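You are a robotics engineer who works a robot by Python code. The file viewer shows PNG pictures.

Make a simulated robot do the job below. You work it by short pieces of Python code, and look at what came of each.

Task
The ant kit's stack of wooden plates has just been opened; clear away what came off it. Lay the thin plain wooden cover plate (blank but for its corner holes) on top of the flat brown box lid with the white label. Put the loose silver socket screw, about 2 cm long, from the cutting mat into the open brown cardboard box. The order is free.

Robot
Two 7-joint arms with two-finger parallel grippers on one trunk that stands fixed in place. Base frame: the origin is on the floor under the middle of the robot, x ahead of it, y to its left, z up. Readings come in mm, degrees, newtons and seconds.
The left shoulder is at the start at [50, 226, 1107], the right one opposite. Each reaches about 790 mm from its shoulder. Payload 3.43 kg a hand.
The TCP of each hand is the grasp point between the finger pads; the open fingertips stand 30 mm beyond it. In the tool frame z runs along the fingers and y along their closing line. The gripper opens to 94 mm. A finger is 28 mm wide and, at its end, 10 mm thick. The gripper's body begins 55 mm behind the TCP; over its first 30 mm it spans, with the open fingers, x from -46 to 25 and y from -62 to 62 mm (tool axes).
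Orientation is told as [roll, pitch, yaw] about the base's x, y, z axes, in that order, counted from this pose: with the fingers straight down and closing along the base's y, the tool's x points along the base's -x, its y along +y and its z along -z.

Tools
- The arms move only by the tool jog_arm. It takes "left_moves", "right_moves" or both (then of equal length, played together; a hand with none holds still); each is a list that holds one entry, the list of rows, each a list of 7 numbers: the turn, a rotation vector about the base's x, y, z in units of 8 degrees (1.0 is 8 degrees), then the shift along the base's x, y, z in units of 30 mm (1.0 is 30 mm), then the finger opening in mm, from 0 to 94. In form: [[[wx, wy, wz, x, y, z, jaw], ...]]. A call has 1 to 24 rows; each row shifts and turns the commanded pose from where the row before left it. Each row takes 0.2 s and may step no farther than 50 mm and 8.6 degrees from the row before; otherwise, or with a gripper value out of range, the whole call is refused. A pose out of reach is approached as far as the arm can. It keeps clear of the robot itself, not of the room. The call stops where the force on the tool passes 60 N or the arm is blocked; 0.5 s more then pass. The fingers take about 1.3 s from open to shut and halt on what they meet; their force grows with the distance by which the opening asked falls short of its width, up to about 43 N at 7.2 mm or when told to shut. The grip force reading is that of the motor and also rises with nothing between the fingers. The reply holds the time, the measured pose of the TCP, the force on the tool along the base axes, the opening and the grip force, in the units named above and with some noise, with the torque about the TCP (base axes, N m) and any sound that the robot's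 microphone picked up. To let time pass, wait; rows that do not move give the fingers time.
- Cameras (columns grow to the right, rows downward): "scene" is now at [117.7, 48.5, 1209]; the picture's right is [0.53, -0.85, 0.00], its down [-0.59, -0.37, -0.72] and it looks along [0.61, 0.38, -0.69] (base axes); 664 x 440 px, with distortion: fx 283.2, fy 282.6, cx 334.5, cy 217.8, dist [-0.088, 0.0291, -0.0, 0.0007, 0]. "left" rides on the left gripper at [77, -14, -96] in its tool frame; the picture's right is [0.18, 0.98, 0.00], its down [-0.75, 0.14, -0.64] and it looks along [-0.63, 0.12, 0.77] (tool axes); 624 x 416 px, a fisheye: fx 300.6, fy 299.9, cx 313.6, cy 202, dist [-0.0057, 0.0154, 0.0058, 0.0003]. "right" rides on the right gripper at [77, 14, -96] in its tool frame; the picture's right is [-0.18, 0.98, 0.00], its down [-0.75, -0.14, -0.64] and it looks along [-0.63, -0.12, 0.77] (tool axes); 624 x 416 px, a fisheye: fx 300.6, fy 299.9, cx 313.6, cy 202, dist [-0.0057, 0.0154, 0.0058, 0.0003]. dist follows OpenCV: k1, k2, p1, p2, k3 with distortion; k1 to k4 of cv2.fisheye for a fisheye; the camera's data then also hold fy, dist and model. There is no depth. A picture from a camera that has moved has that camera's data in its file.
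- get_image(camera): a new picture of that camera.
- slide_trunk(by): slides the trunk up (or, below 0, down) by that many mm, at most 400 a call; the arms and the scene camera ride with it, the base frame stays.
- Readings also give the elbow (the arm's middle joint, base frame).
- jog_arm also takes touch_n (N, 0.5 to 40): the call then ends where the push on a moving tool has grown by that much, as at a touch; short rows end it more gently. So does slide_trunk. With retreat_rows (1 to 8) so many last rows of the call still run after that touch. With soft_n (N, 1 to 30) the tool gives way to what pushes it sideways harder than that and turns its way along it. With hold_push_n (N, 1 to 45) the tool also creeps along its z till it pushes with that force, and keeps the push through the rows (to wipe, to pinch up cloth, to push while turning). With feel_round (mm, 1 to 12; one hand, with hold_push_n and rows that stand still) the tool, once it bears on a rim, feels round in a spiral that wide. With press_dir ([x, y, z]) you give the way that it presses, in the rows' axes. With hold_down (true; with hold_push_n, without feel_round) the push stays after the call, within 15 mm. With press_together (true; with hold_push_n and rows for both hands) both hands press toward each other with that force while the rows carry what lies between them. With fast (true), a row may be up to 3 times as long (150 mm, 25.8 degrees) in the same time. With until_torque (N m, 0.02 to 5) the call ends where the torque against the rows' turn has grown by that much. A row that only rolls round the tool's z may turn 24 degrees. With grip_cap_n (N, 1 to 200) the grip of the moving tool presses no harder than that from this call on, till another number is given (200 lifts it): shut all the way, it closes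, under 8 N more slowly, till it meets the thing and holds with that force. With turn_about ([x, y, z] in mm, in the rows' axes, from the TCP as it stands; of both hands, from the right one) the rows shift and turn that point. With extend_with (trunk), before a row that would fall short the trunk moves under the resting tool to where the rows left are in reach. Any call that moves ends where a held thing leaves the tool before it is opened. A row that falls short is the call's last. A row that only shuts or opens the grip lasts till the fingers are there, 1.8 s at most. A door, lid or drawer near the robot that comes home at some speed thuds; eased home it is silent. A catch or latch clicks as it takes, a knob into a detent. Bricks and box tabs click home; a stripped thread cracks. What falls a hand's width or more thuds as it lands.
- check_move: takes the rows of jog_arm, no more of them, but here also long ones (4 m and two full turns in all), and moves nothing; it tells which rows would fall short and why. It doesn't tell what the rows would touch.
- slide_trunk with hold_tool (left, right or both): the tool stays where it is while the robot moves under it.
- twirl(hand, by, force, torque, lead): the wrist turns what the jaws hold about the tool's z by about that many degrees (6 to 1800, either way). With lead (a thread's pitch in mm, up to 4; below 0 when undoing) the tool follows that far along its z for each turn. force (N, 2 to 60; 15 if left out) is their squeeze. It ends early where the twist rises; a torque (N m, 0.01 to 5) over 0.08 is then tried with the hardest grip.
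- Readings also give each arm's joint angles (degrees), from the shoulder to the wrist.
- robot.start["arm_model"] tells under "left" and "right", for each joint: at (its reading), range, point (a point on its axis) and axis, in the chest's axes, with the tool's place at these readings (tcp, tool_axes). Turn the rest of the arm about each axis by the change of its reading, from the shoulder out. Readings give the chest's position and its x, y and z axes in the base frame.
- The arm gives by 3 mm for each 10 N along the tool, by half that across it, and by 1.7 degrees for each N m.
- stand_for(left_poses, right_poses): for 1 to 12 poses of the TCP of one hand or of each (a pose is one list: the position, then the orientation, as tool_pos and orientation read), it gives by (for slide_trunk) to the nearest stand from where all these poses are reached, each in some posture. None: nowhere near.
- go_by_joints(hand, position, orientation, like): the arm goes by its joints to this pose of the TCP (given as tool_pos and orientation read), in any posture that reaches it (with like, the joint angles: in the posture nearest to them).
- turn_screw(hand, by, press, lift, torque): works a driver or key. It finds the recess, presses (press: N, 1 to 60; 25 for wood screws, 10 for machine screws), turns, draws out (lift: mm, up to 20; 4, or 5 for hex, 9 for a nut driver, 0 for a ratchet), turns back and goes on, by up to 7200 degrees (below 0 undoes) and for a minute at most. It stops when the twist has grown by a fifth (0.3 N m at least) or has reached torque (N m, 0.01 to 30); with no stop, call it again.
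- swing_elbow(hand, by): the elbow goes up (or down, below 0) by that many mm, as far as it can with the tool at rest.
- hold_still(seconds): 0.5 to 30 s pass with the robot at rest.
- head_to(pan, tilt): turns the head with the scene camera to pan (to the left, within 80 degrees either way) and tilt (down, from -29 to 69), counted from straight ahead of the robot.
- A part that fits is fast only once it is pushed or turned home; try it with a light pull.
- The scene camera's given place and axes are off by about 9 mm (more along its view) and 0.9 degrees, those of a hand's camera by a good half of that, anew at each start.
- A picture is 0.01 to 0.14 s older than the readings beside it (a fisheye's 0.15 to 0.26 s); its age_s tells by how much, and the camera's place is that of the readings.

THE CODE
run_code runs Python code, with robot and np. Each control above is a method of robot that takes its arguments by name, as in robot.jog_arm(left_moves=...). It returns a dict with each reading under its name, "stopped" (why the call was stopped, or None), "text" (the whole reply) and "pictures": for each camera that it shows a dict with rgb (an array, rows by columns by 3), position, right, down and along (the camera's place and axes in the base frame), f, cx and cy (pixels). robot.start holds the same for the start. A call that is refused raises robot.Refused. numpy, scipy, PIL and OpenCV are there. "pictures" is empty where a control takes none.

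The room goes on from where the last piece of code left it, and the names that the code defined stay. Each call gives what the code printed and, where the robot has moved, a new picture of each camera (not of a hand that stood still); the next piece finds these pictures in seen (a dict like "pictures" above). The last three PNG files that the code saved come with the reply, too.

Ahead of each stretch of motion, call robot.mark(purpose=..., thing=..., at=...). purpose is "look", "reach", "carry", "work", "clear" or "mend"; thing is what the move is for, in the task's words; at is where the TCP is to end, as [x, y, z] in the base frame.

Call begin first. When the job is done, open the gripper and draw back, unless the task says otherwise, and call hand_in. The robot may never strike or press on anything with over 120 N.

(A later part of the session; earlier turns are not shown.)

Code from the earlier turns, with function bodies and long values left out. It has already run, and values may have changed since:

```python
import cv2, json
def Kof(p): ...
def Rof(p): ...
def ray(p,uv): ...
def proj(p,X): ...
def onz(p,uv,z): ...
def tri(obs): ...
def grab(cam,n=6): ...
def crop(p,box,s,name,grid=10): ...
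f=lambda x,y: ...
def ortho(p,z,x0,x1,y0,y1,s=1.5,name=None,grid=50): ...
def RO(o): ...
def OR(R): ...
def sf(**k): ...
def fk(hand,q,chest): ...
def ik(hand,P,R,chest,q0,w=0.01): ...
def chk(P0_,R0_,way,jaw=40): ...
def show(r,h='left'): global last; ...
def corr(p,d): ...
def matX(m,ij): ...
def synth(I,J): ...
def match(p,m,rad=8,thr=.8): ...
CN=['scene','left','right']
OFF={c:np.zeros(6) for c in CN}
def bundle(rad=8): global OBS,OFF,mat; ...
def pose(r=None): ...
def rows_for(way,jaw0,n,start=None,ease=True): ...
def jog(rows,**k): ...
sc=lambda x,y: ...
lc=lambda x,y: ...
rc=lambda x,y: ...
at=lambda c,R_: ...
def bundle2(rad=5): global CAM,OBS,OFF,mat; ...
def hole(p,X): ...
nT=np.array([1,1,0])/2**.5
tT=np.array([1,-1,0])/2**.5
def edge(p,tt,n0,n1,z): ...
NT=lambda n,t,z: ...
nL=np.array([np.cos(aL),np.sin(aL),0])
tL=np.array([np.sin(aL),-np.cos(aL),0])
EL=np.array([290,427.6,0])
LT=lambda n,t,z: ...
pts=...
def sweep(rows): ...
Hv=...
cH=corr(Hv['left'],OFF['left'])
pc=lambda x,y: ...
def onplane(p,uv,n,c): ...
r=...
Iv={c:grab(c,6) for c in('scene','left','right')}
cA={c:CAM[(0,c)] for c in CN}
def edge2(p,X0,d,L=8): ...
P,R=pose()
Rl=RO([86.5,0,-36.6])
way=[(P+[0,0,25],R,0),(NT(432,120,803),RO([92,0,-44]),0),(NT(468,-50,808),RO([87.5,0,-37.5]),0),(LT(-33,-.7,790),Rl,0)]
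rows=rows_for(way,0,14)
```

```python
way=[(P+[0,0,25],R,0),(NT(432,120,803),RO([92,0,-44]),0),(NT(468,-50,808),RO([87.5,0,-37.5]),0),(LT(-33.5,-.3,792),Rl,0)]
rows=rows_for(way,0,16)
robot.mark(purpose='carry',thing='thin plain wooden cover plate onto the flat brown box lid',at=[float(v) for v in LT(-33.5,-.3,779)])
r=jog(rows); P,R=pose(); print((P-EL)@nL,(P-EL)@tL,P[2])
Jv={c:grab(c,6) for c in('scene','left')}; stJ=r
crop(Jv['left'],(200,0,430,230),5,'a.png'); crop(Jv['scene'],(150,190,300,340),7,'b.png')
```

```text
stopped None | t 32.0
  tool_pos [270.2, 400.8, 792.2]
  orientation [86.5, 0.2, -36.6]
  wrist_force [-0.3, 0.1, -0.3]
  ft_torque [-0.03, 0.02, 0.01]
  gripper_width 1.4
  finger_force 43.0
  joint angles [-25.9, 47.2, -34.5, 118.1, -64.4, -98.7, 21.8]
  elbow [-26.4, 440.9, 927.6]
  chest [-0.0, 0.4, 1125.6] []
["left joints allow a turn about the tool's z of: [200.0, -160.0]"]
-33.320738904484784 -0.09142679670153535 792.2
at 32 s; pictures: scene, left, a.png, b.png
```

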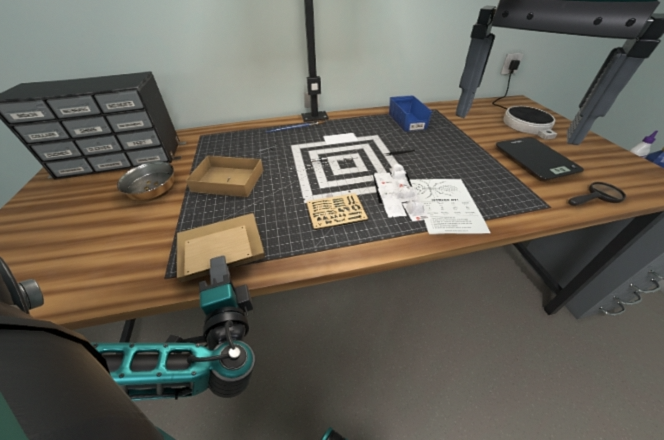

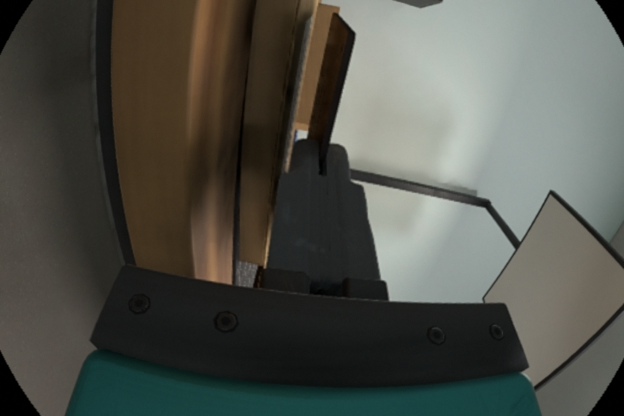

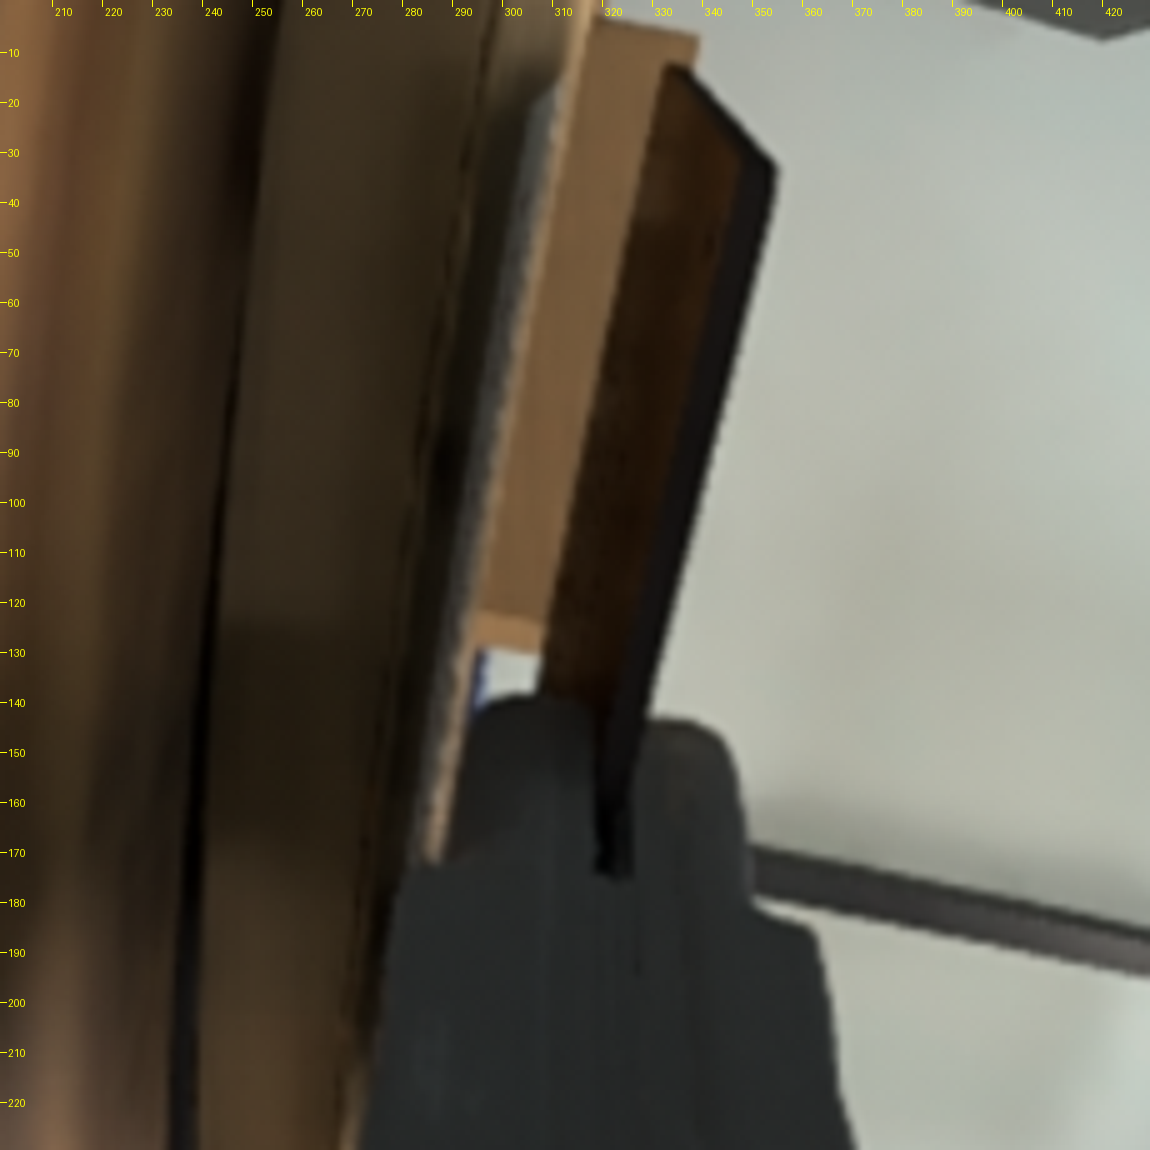

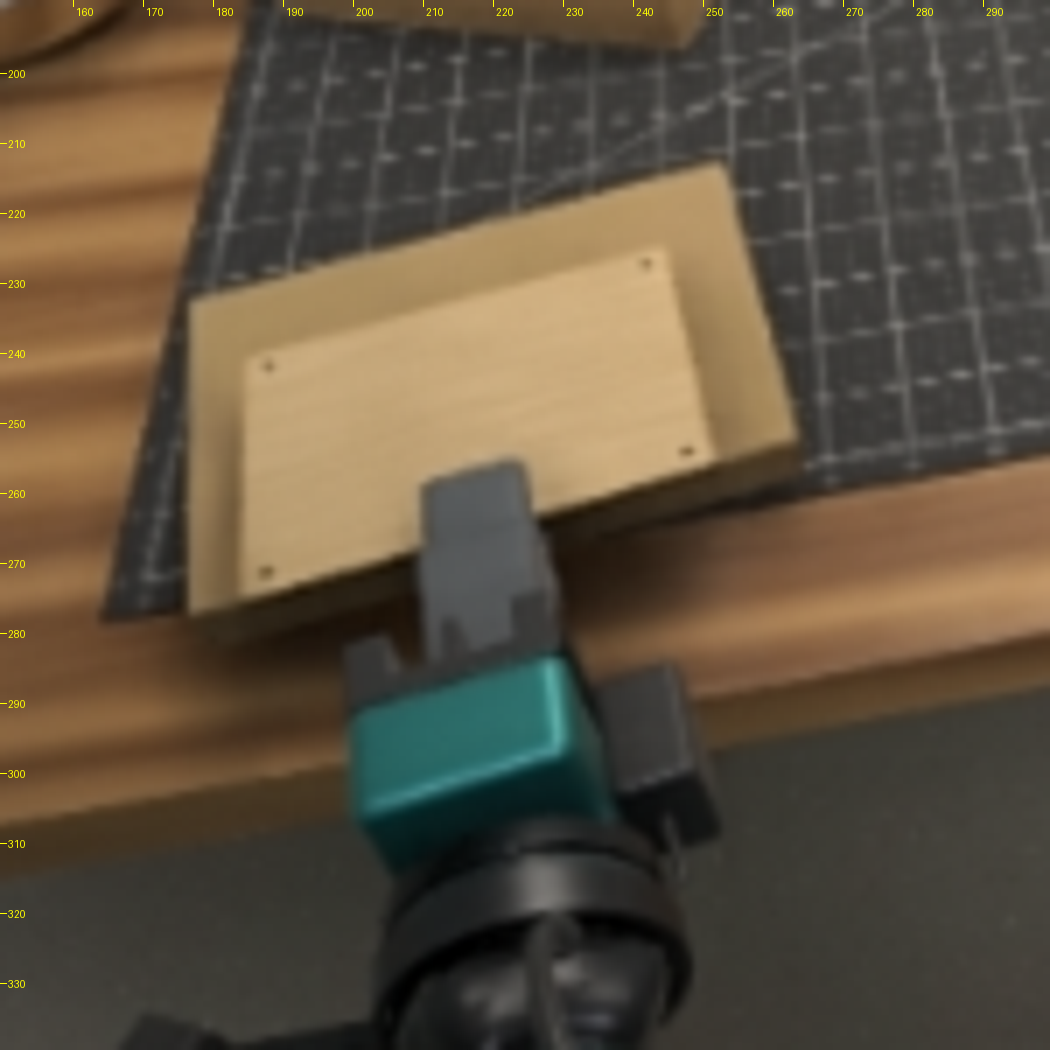

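```python
cJ=corr(Jv['left'],OFF['left']); pc=lambda x,y:(200+x/5-.5,y/5-.5); c0=EL@nL
def rep(name,xy,n,cam=None):
    X=onplane(cam or cJ,pc(*xy),nL,c0+n); print(name,xy,'t',round((X-EL)@tL,1),'z',round(X[2],1))
for xy in[(484,40),(445,300),(407,555),(355,950)]: rep('lid top near',xy,-.9)
for xy in[(272,60),(240,340),(210,700),(196,1050)]: rep('lid bottom near',xy,-.9)
for xy in[(594,20),(530,300),(478,610)]: rep('lid top far',xy,131)
for xy in[(665,70),(600,380),(537,690)]: rep('plate far bottom',xy,80.5)
for xy in[(778,175),(712,450),(648,715)]: rep('plate near top',xy,-19.1)
print(P+R@np.array([0,-1.5,114]),P+R@np.array([0,1.5,14]))
```

```text
lid top near (484, 40) t -69.9 z 769.0
lid top near (445, 300) t -48.0 z 769.4
lid top near (407, 555) t -24.5 z 769.5
lid top near (355, 950) t 20.4 z 769.4
lid bottom near (272, 60) t -66.1 z 752.7
lid bottom near (240, 340) t -41.9 z 752.8
lid bottom near (210, 700) t -6.4 z 752.6
lid bottom near (196, 1050) t 38.9 z 752.6
lid top far (594, 20) t -67.6 z 770.9
lid top far (530, 300) t -18.2 z 769.3
lid top far (478, 610) t 41.8 z 769.9
plate far bottom (665, 70) t -64.8 z 783.3
plate far bottom (600, 380) t -20.6 z 783.3
plate far bottom (537, 690) t 29.5 z 783.3
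plate near top (778, 175) t -65.8 z 791.6
plate near top (712, 450) t -45.2 z 791.7
plate near top (648, 715) t -22.8 z 791.8
[338.  492.1 783.7] [278.6 412.1 792.8]
at 32 s; pictures: none, as the robot has not moved
```

```python
r=jog([[0,0,0,0,0,-v/30,0] for v in (4,4,2.5,1.5,1)],touch_n=2.5)
P,R=pose(); print((P-EL)@nL,(P-EL)@tL,P[2])
if P[2]<781:
    r=jog([[0,0,0,0,0,0,20]])
P,R=pose(); print((P-EL)@nL,(P-EL)@tL,P[2])
Kv={c:grab(c,8) for c in('scene','left')}; stK=r
q=dict(Kv['left']); q['rgb']=(255*(q['rgb']/255.)**.6).astype(np.uint8)
crop(q,(200,0,430,230),5,'a.png'); crop(Kv['scene'],(150,190,300,340),7,'b.png')
```

```text
stopped None | t 33.2
  tool_pos [271.1, 400.5, 778.7]
  orientation [86.6, 0.1, -36.6]
  wrist_force [0.9, -0.4, -0.2]
  ft_torque [0.04, -0.06, -0.03]
  gripper_width 1.4
  finger_force 43.3
  joint angles [-25.3, 45.9, -35.1, 115.2, -65.0, -97.7, 23.3]
  elbow [-27.3, 436.2, 918.7]
  chest [-0.0, 0.4, 1125.6] []
["left joints allow a turn about the tool's z of: [200.0, -150.0]"]
-33.02970552824003 0.8115126109619282 778.7
stopped None | t 34.0
  tool_pos [271.7, 400.6, 778.4]
  orientation [86.6, 0.1, -36.6]
  wrist_force [0.0, 0.3, 0.1]
  ft_torque [0.0, -0.01, 0.01]
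  gripper_width 20.6
  finger_force 0.1
  joint angles [-25.2, 45.8, -35.2, 115.1, -65.1, -97.7, 23.4]
  elbow [-29.7, 436.0, 923.1]
  chest [-0.0, 0.4, 1125.6] []
["left joints allow a turn about the tool's z of: [200.0, -150.0]"]
-32.59390479273565 1.2358682624310755 778.4
at 34 s; pictures: scene, left, a.png, b.png
```

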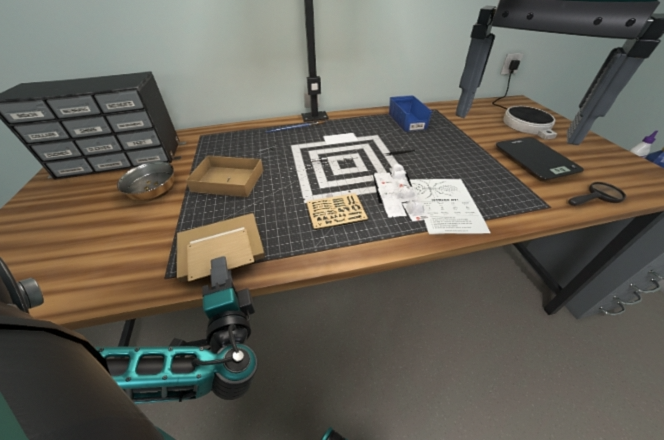

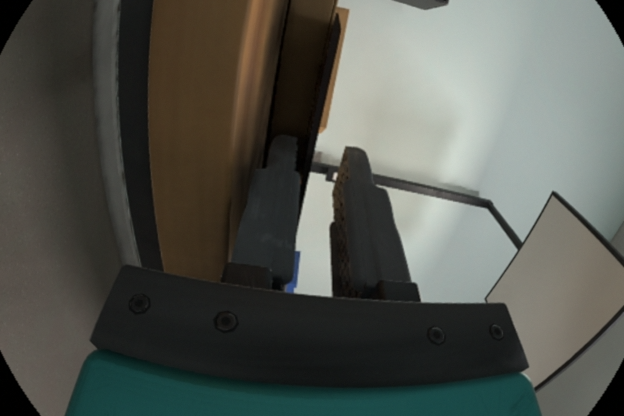

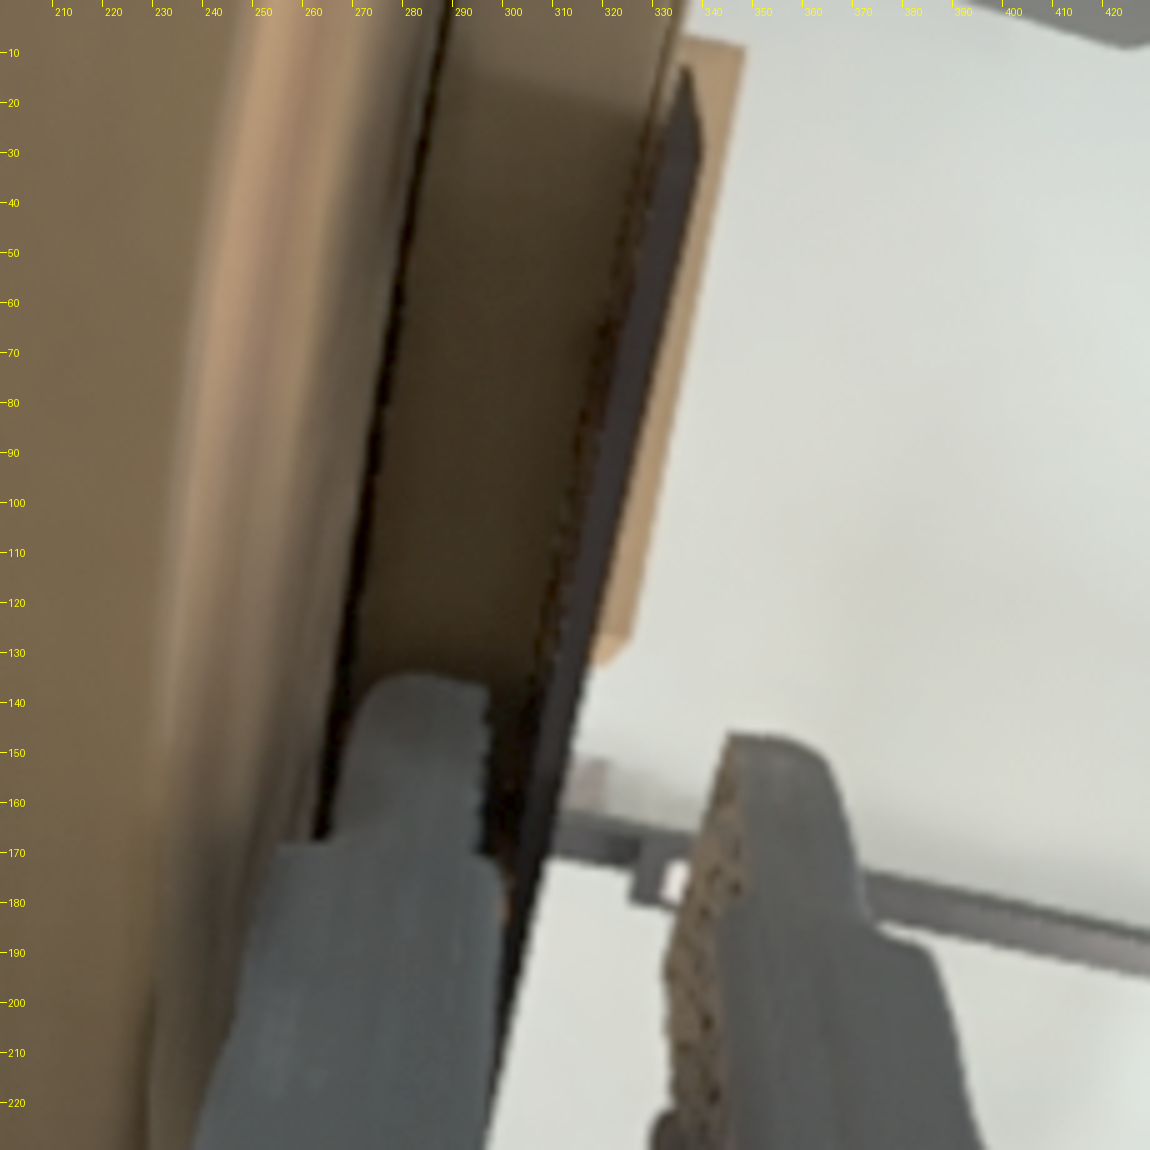

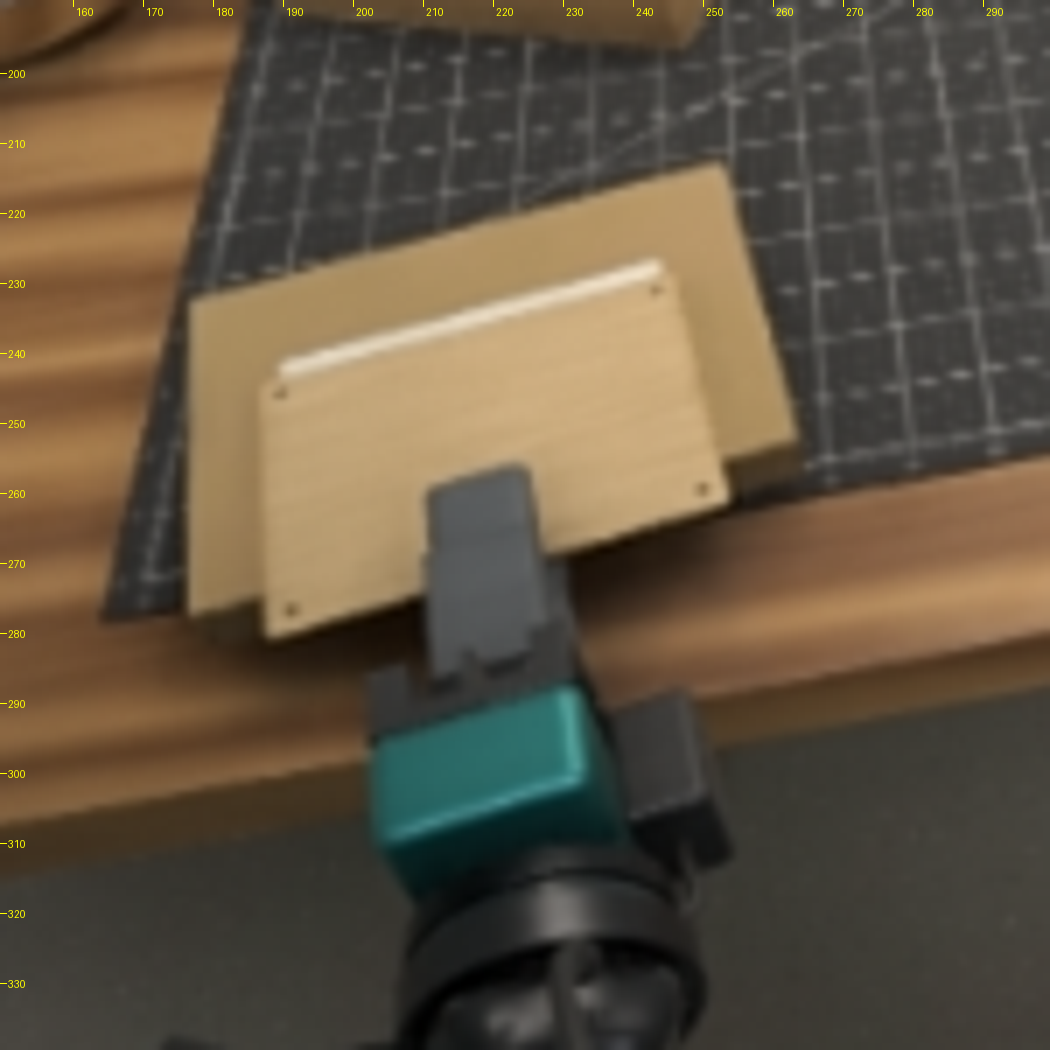

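```python
cK=corr(Kv['left'],OFF['left'])
for xy in[(703,160),(650,400),(571,745),(500,1070)]: rep('plate near top',xy,-18.8,cK)
for xy in[(665,160),(610,400)]: rep('plate near bottom',xy,-18.8,cK)
rep('lid top',(684,10),-.9,cK)
robot.mark(purpose='reach',thing='overhanging edge of the wooden cover plate',at=[float(v) for v in LT(-54,.7,794.3)])
rows=rows_for([(LT(-50,1,778.4),R,20),(LT(-55,.8,783),R,20),(LT(-54,.7,794.3),R,20)],20,7)
print([(round((p_-EL)@nL,1),round(p_[2],1)) for p_,_ in sweep(rows)])
r=jog(rows); P,R=pose(); print((P-EL)@nL,(P-EL)@tL,P[2])
Lv={c:grab(c,8) for c in('scene','left')}; stL=r
q=dict(Lv['left']); q['rgb']=(255*(q['rgb']/255.)**.6).astype(np.uint8)
crop(q,(200,0,430,230),5,'a.png'); crop(Lv['scene'],(150,190,300,340),7,'b.png')
```

```text
plate near top (703, 160) t -64.5 z 773.3
plate near top (650, 400) t -46.7 z 773.4
plate near top (571, 745) t -17.6 z 773.1
plate near top (500, 1070) t 18.0 z 772.9
plate near bottom (665, 160) t -63.9 z 770.9
plate near bottom (610, 400) t -46.1 z 770.6
lid top (684, 10) t -73.9 z 770.2
[(np.float64(-35.6), np.float64(778.4)), (np.float64(-41.3), np.float64(778.4)), (np.float64(-47.5), np.float64(778.4)), (np.float64(-53.4), np.float64(780.2)), (np.float64(-55.0), np.float64(785.9)), (np.float64(-54.5), np.float64(791.3)), (np.float64(-54.0), np.float64(794.3))]
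stopped None | t 35.8
  tool_pos [257.9, 384.5, 792.9]
  orientation [86.6, 0.1, -36.6]
  wrist_force [1.7, -0.4, -0.7]
  ft_torque [-0.01, -0.01, 0.01]
  gripper_width 20.6
  finger_force 0.0
  joint angles [-28.8, 43.5, -33.6, 119.5, -69.0, -98.4, 19.7]
  elbow [-47.2, 429.2, 916.3]
  chest [-0.0, 0.4, 1126.0] []
["left joints allow a turn about the tool's z of: [200.0, -160.0]"]
-53.73913200436601 -0.35452985393100583 792.9
at 36 s; pictures: scene, left, a.png, b.png
```

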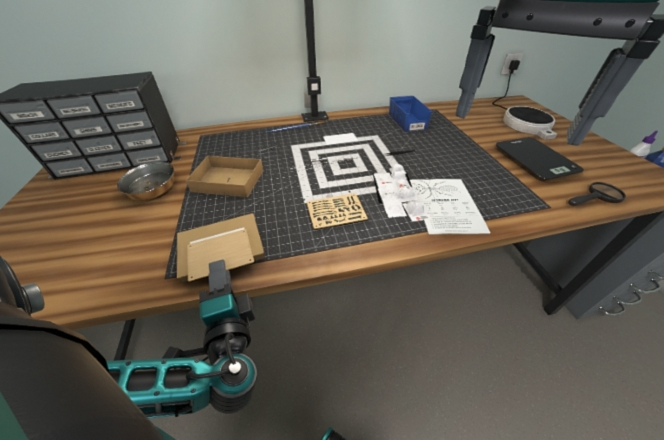

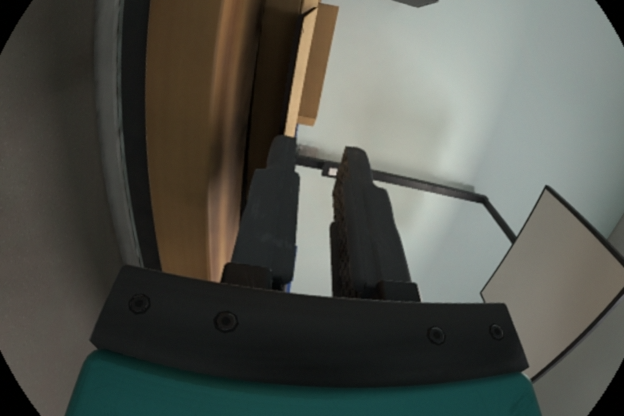

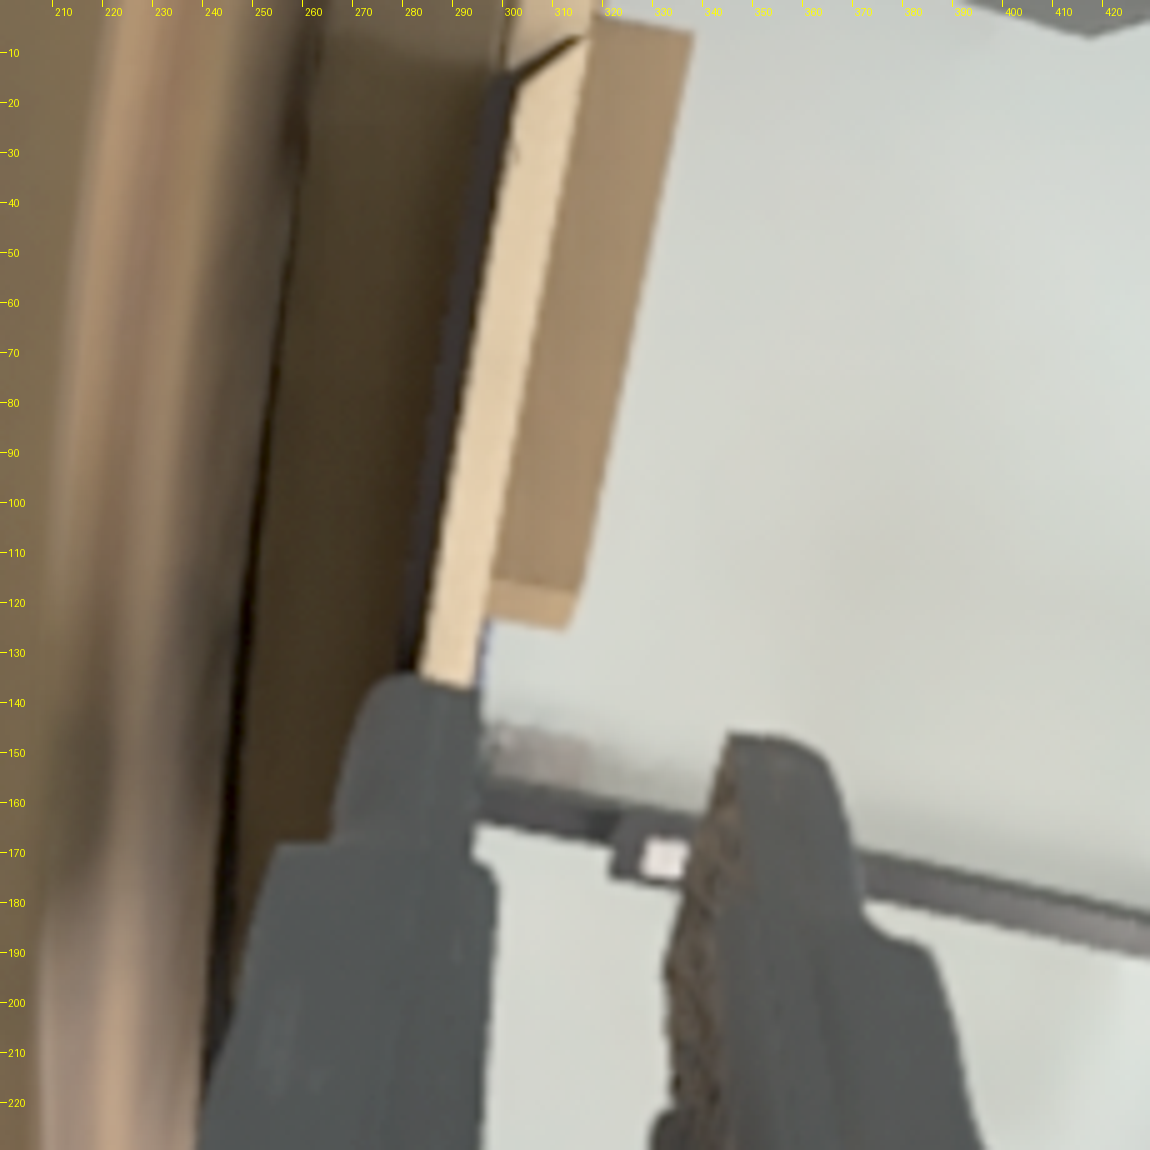

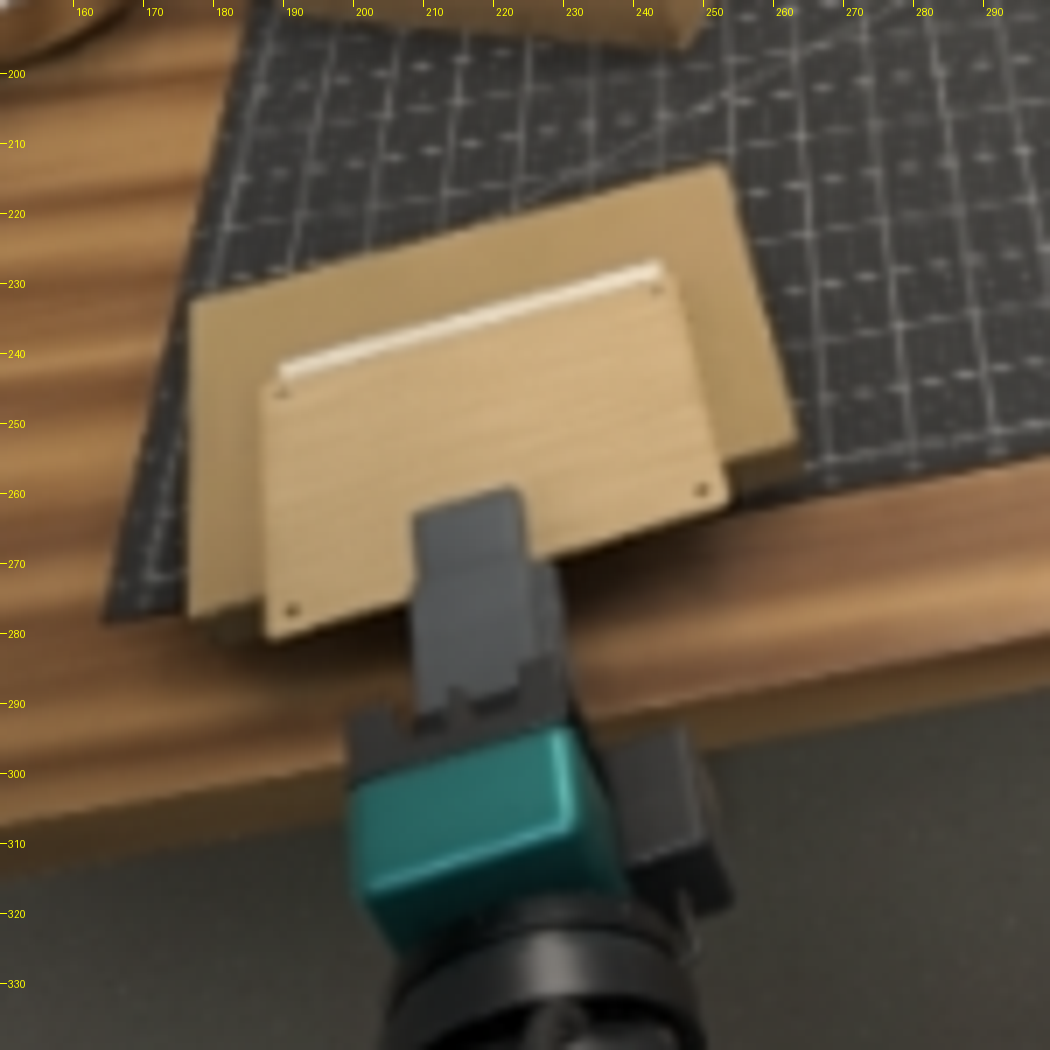

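```python
cM=corr(Lv['left'],OFF['left'])
for xy in[(512,120),(460,400),(421,670)]: rep('plate near top',xy,-18.8,cM)
for xy in[(484,120),(432,400),(396,665)]: rep('plate near bottom',xy,-18.8,cM)
rep('lid line',(505,30),-.9,cM)
for xy in[(400,674),(375,683),(360,706),(345,750),(332,830),(805,744),(826,762),(840,800),(862,905),(729,735)]:
    o=R.T@(cM['position']-P); d=R.T@ray(cM,pc(*xy)); X=o+d*(13-o[0])/d[0]; print(xy,X,round((P+R@X)[2],1))
```

```text
plate near top (512, 120) t -62.9 z 774.9
plate near top (460, 400) t -37.8 z 774.6
plate near top (421, 670) t -10.7 z 774.9
plate near bottom (484, 120) t -62.5 z 772.7
plate near bottom (432, 400) t -37.4 z 772.2
plate near bottom (396, 665) t -10.8 z 772.5
lid line (505, 30) t -69.3 z 771.3
(400, 674) [ 13.  -17.6  29.7] 773.6
(375, 683) [ 13.  -19.6  27.3] 771.7
(360, 706) [ 13.  -20.4  22.7] 771.2
(345, 750) [ 13.  -20.7  15. ] 771.4
(332, 830) [ 13.  -20.1   3.1] 772.7
(805, 744) [13.  20.  29.3] 811.2
(826, 762) [13.  21.7 26.6] 813.0
(840, 800) [13.  22.1 20.1] 813.8
(862, 905) [13.  21.6  4.2] 814.3
(729, 735) [13.  12.7 28.3] 803.9
at 36 s; pictures: none, as the robot has not moved
```

```python
robot.mark(purpose='work',thing='slide the wooden cover plate fully onto the box lid',at=[float(v) for v in LT(-16,.5,794.6)])
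rows=rows_for([(LT(-49,0,794.4),R,20),(LT(-35.5,.3,794.6),R,20)],20,5)
r=jog(rows,touch_n=3); P,R=pose(); print((P-EL)@nL,(P-EL)@tL,P[2])
Mv={c:grab(c,8) for c in('scene','left')}
q=dict(Mv['left']); q['rgb']=(255*(q['rgb']/255.)**.6).astype(np.uint8)
crop(q,(200,0,430,230),5,'a.png'); crop(Mv['scene'],(150,190,300,340),7,'b.png')
```

```text
stopped None | t 37.1
  tool_pos [269.3, 397.6, 796.4]
  orientation [86.6, 0.1, -36.6]
  wrist_force [-0.1, -0.7, 0.0]
  ft_torque [0.02, 0.02, -0.01]
  gripper_width 20.6
  finger_force 0.1
  joint angles [-28.2, 45.0, -31.6, 119.1, -66.4, -96.8, 20.1]
  elbow [-38.3, 431.1, 924.2]
  chest [-0.0, 0.4, 1126.0] []
["left joints allow a turn about the tool's z of: [200.0, -160.0]"]
-36.43252126859931 1.0776799214323154 796.4
at 37 s; pictures: scene, left, a.png, b.png
```

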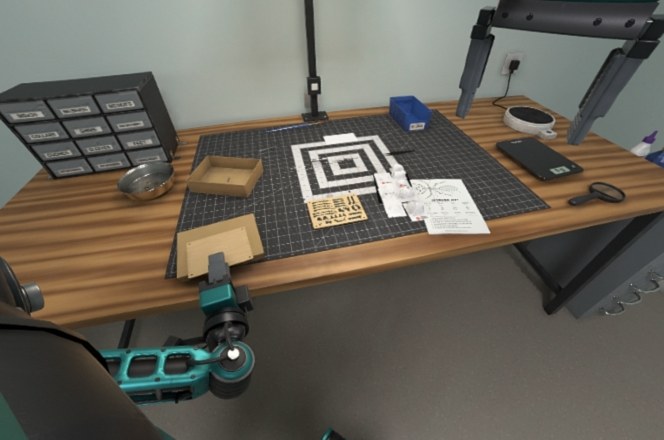

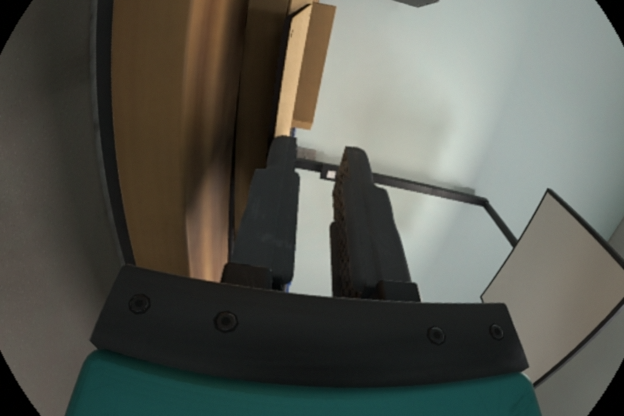

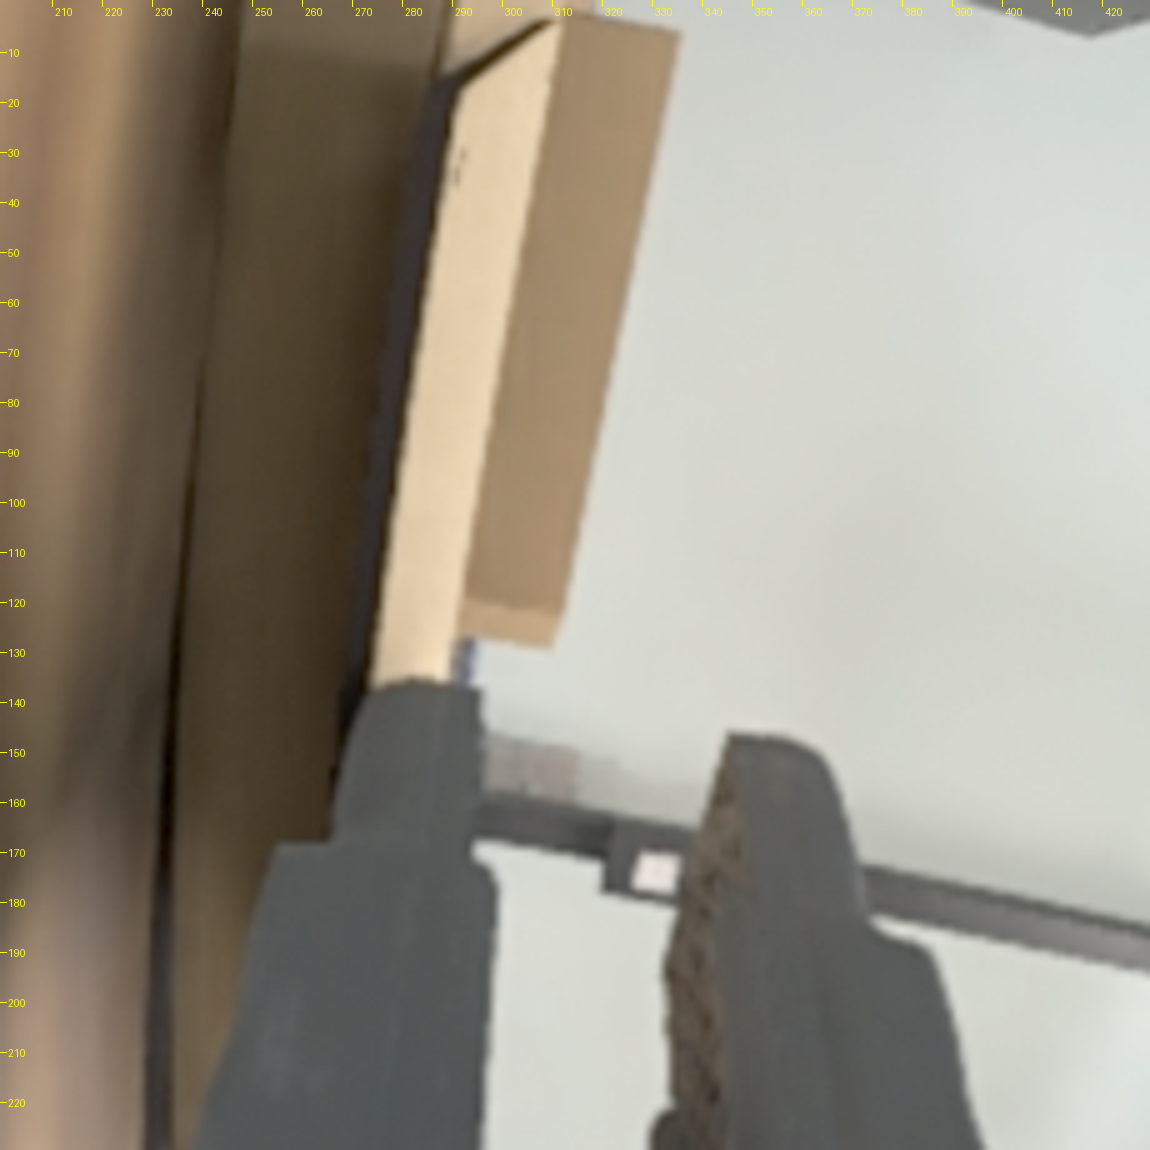

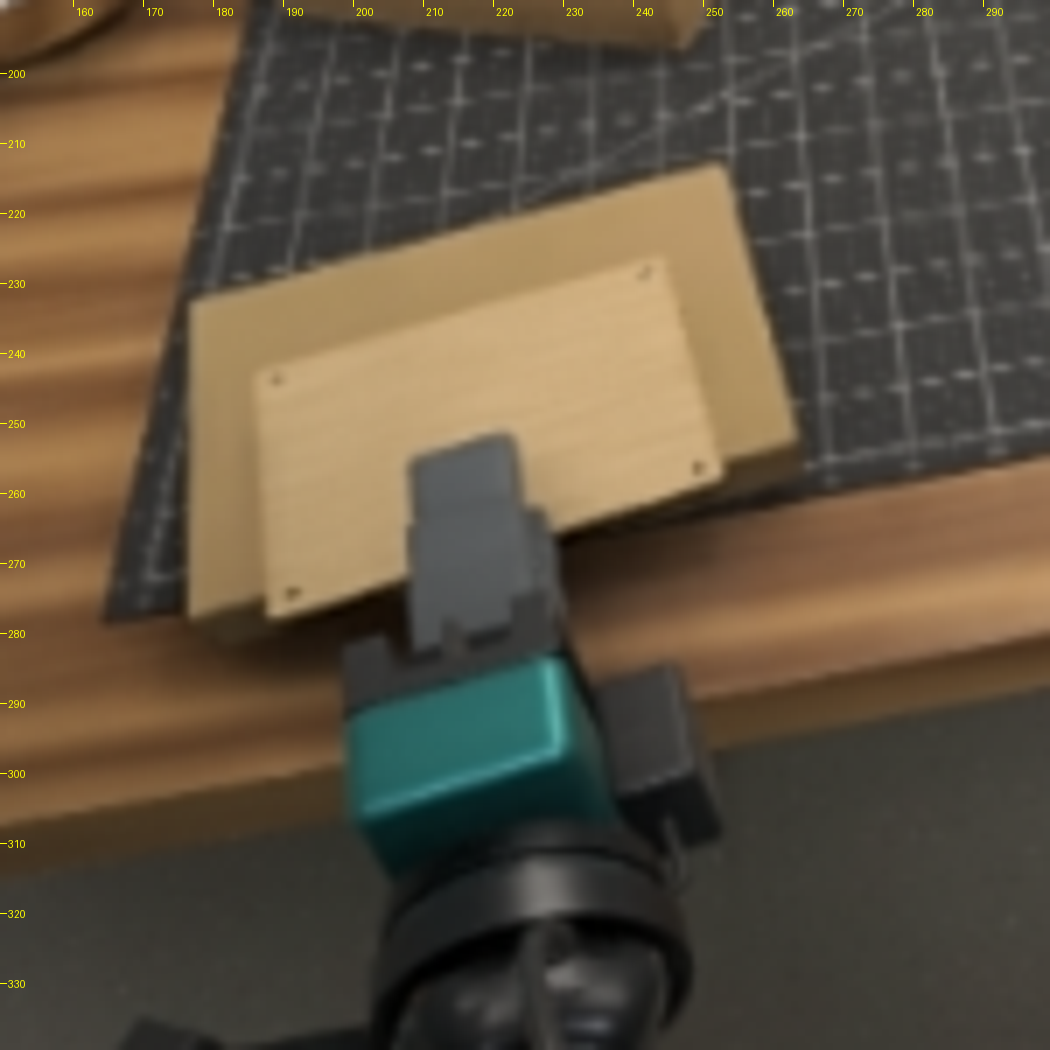

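```python
def plate_on_lid(p,pix):
    c_=corr(p,OFF['scene']); X=onz(c_,[(150+x/7-.5,190+y/7-.5) for x,y in pix],774.3)
    return np.c_[(X-EL)@nL,(X-EL)@tL]
a=plate_on_lid(Lv['scene'],[(292,610),(702,489),(657,289),(281,393)]); b=plate_on_lid(Mv['scene'],[(293,594),(698,468),(645,273),(277,379)])
print(a,a.mean(0),b,b.mean(0),'near edge',a[:,0].mean()-50,b[:,0].mean()-50)
print('tip',((P+R@np.array([0,-20,30]))-EL)@nL,(P+R@np.array([0,-20,30]))[2])
cM2=corr(Mv['left'],OFF['left'])
for xy in[(452,120),(410,400),(375,680)]: rep('plate near top',xy,b[:,0].mean()-50,cM2)
print(R.T@(cM2['position']-P),pose(stL)[1].T@(cM['position']-pose(stL)[0]))
```

```text
[[-12.8 -57.9]
 [-12.4  58.2]
 [ 73.8  58.3]
 [ 73.1 -58.7]] [30.4 -0. ] [[ -7.2 -57.5]
 [ -4.3  58.4]
 [ 82.5  55.7]
 [ 79.6 -59.8]] [37.6 -0.8] near edge -19.574470346149486 -12.35450301531283
tip -7.671649445086162 774.6560453522246
plate near top (452, 120) t -61.8 z 773.9
plate near top (410, 400) t -39.3 z 774.1
plate near top (375, 680) t -13.9 z 774.4
[ 76.3 -14.5 -89.2] [ 76.6 -12.8 -91.1]
at 37 s; pictures: none, as the robot has not moved
```

```python
robot.mark(purpose='mend',thing='fingertip back against the cover plate edge',at=[float(v) for v in LT(-33,.3,794.3)])
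st=lambda n,t,z:[0,0,0]+[float(v) for v in (n*nL+t*tL+np.array([0,0,z]))/30]+[20]
r=jog([st(-4,-.6,0),st(-4,-.6,-.2),st(0,0,-2.0),st(4,0,0),st(4,0,0),st(3.5,0,0)],touch_n=3)
P,R=pose(); print((P-EL)@nL,(P-EL)@tL,P[2])
Nv={c:grab(c,8) for c in('scene','left')}
q=dict(Nv['left']); q['rgb']=(255*(q['rgb']/255.)**.6).astype(np.uint8)
crop(q,(200,0,430,230),5,'a.png'); crop(Nv['scene'],(150,190,300,340),7,'b.png')
```

```text
stopped None | t 38.6
  tool_pos [268.9, 402.2, 794.3]
  orientation [86.7, 0.1, -36.6]
  wrist_force [-0.1, 0.5, 0.6]
  ft_torque [-0.04, 0.0, -0.03]
  gripper_width 20.6
  finger_force 0.1
  joint angles [-28.3, 45.2, -31.2, 118.4, -66.1, -96.3, 20.7]
  elbow [-38.6, 433.5, 925.9]
  chest [-0.0, 0.4, 1126.0] []
["left joints allow a turn about the tool's z of: [200.0, -160.0]"]
-32.96205644177587 -1.9679520139435087 794.3
at 39 s; pictures: scene, left, a.png, b.png
```

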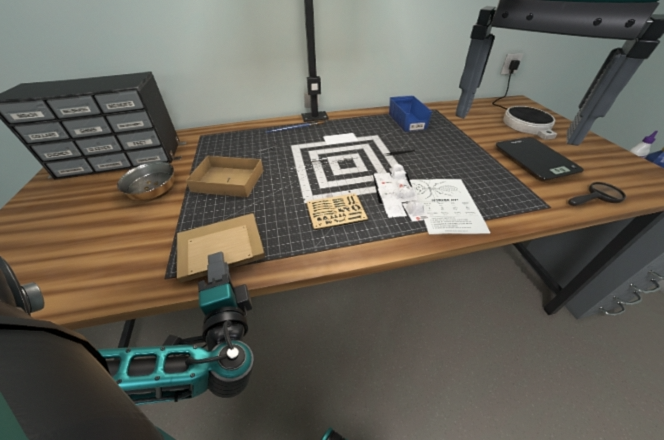

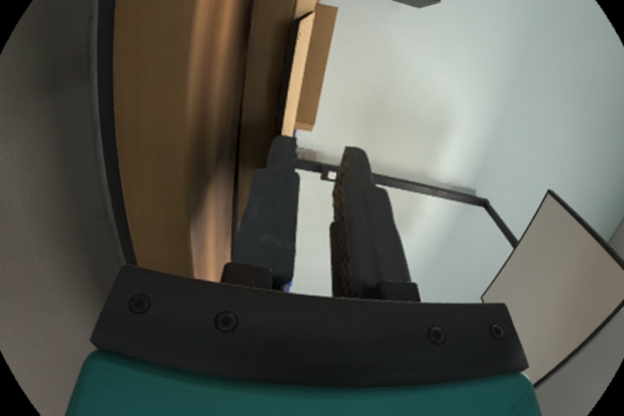

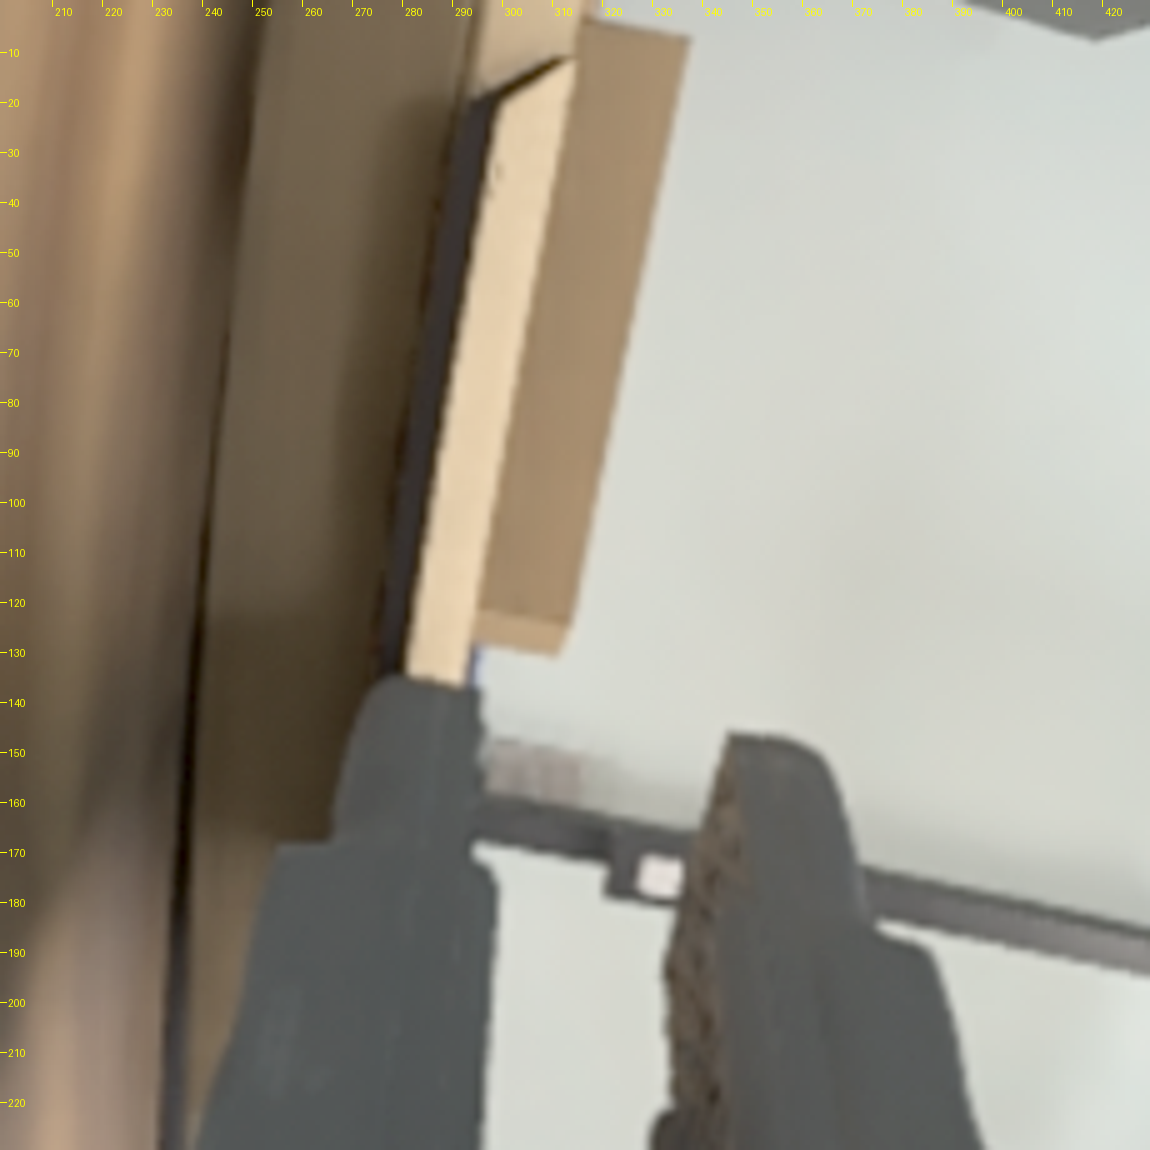

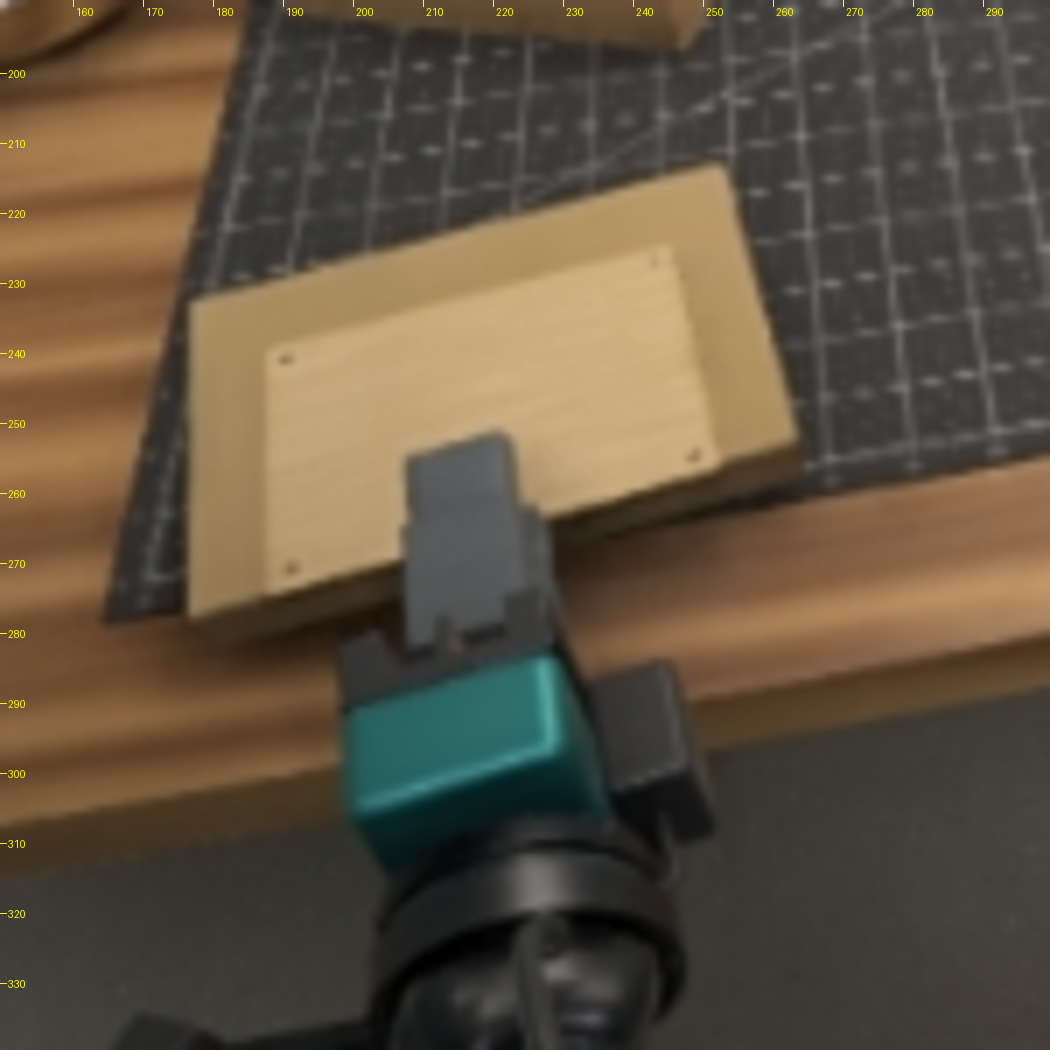

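```python
robot.mark(purpose='work',thing='slide the wooden cover plate fully onto the box lid',at=[float(v) for v in LT(-18,-2,794.5)])
r=jog([st(2,0,.3),st(3.5,0,0),st(3.5,0,0),st(3.5,0,0),st(2.5,0,0)],touch_n=3)
P,R=pose(); print((P-EL)@nL,(P-EL)@tL,P[2])
Ov={c:grab(c,8) for c in('scene','left')}
q=dict(Ov['left']); q['rgb']=(255*(q['rgb']/255.)**.6).astype(np.uint8)
crop(q,(200,0,430,230),5,'a.png'); crop(Ov['scene'],(150,190,300,340),7,'b.png')
back=rows_for([(LT(-40,0,806),R,30),(LT(-85,45,850),RO([80,0,-37]),60)],20,7)
print(robot.check_move(left_moves=[back])['text'])
```

```text
stopped None | t 40.1
  tool_pos [279.7, 413.4, 793.0]
  orientation [86.6, 0.2, -36.7]
  wrist_force [-0.2, -0.6, 0.8]
  ft_torque [0.0, -0.01, 0.03]
  gripper_width 20.6
  finger_force 0.0
  joint angles [-27.6, 46.3, -29.5, 117.5, -64.0, -94.6, 21.1]
  elbow [-35.5, 437.9, 926.5]
  chest [-0.0, 0.4, 1126.0] []
["left joints allow a turn about the tool's z of: [200.0, -160.0]"]
-17.54191734956093 0.10552583178922065 793.0
every row is in reach
at 40 s; pictures: scene, left, a.png, b.png
```

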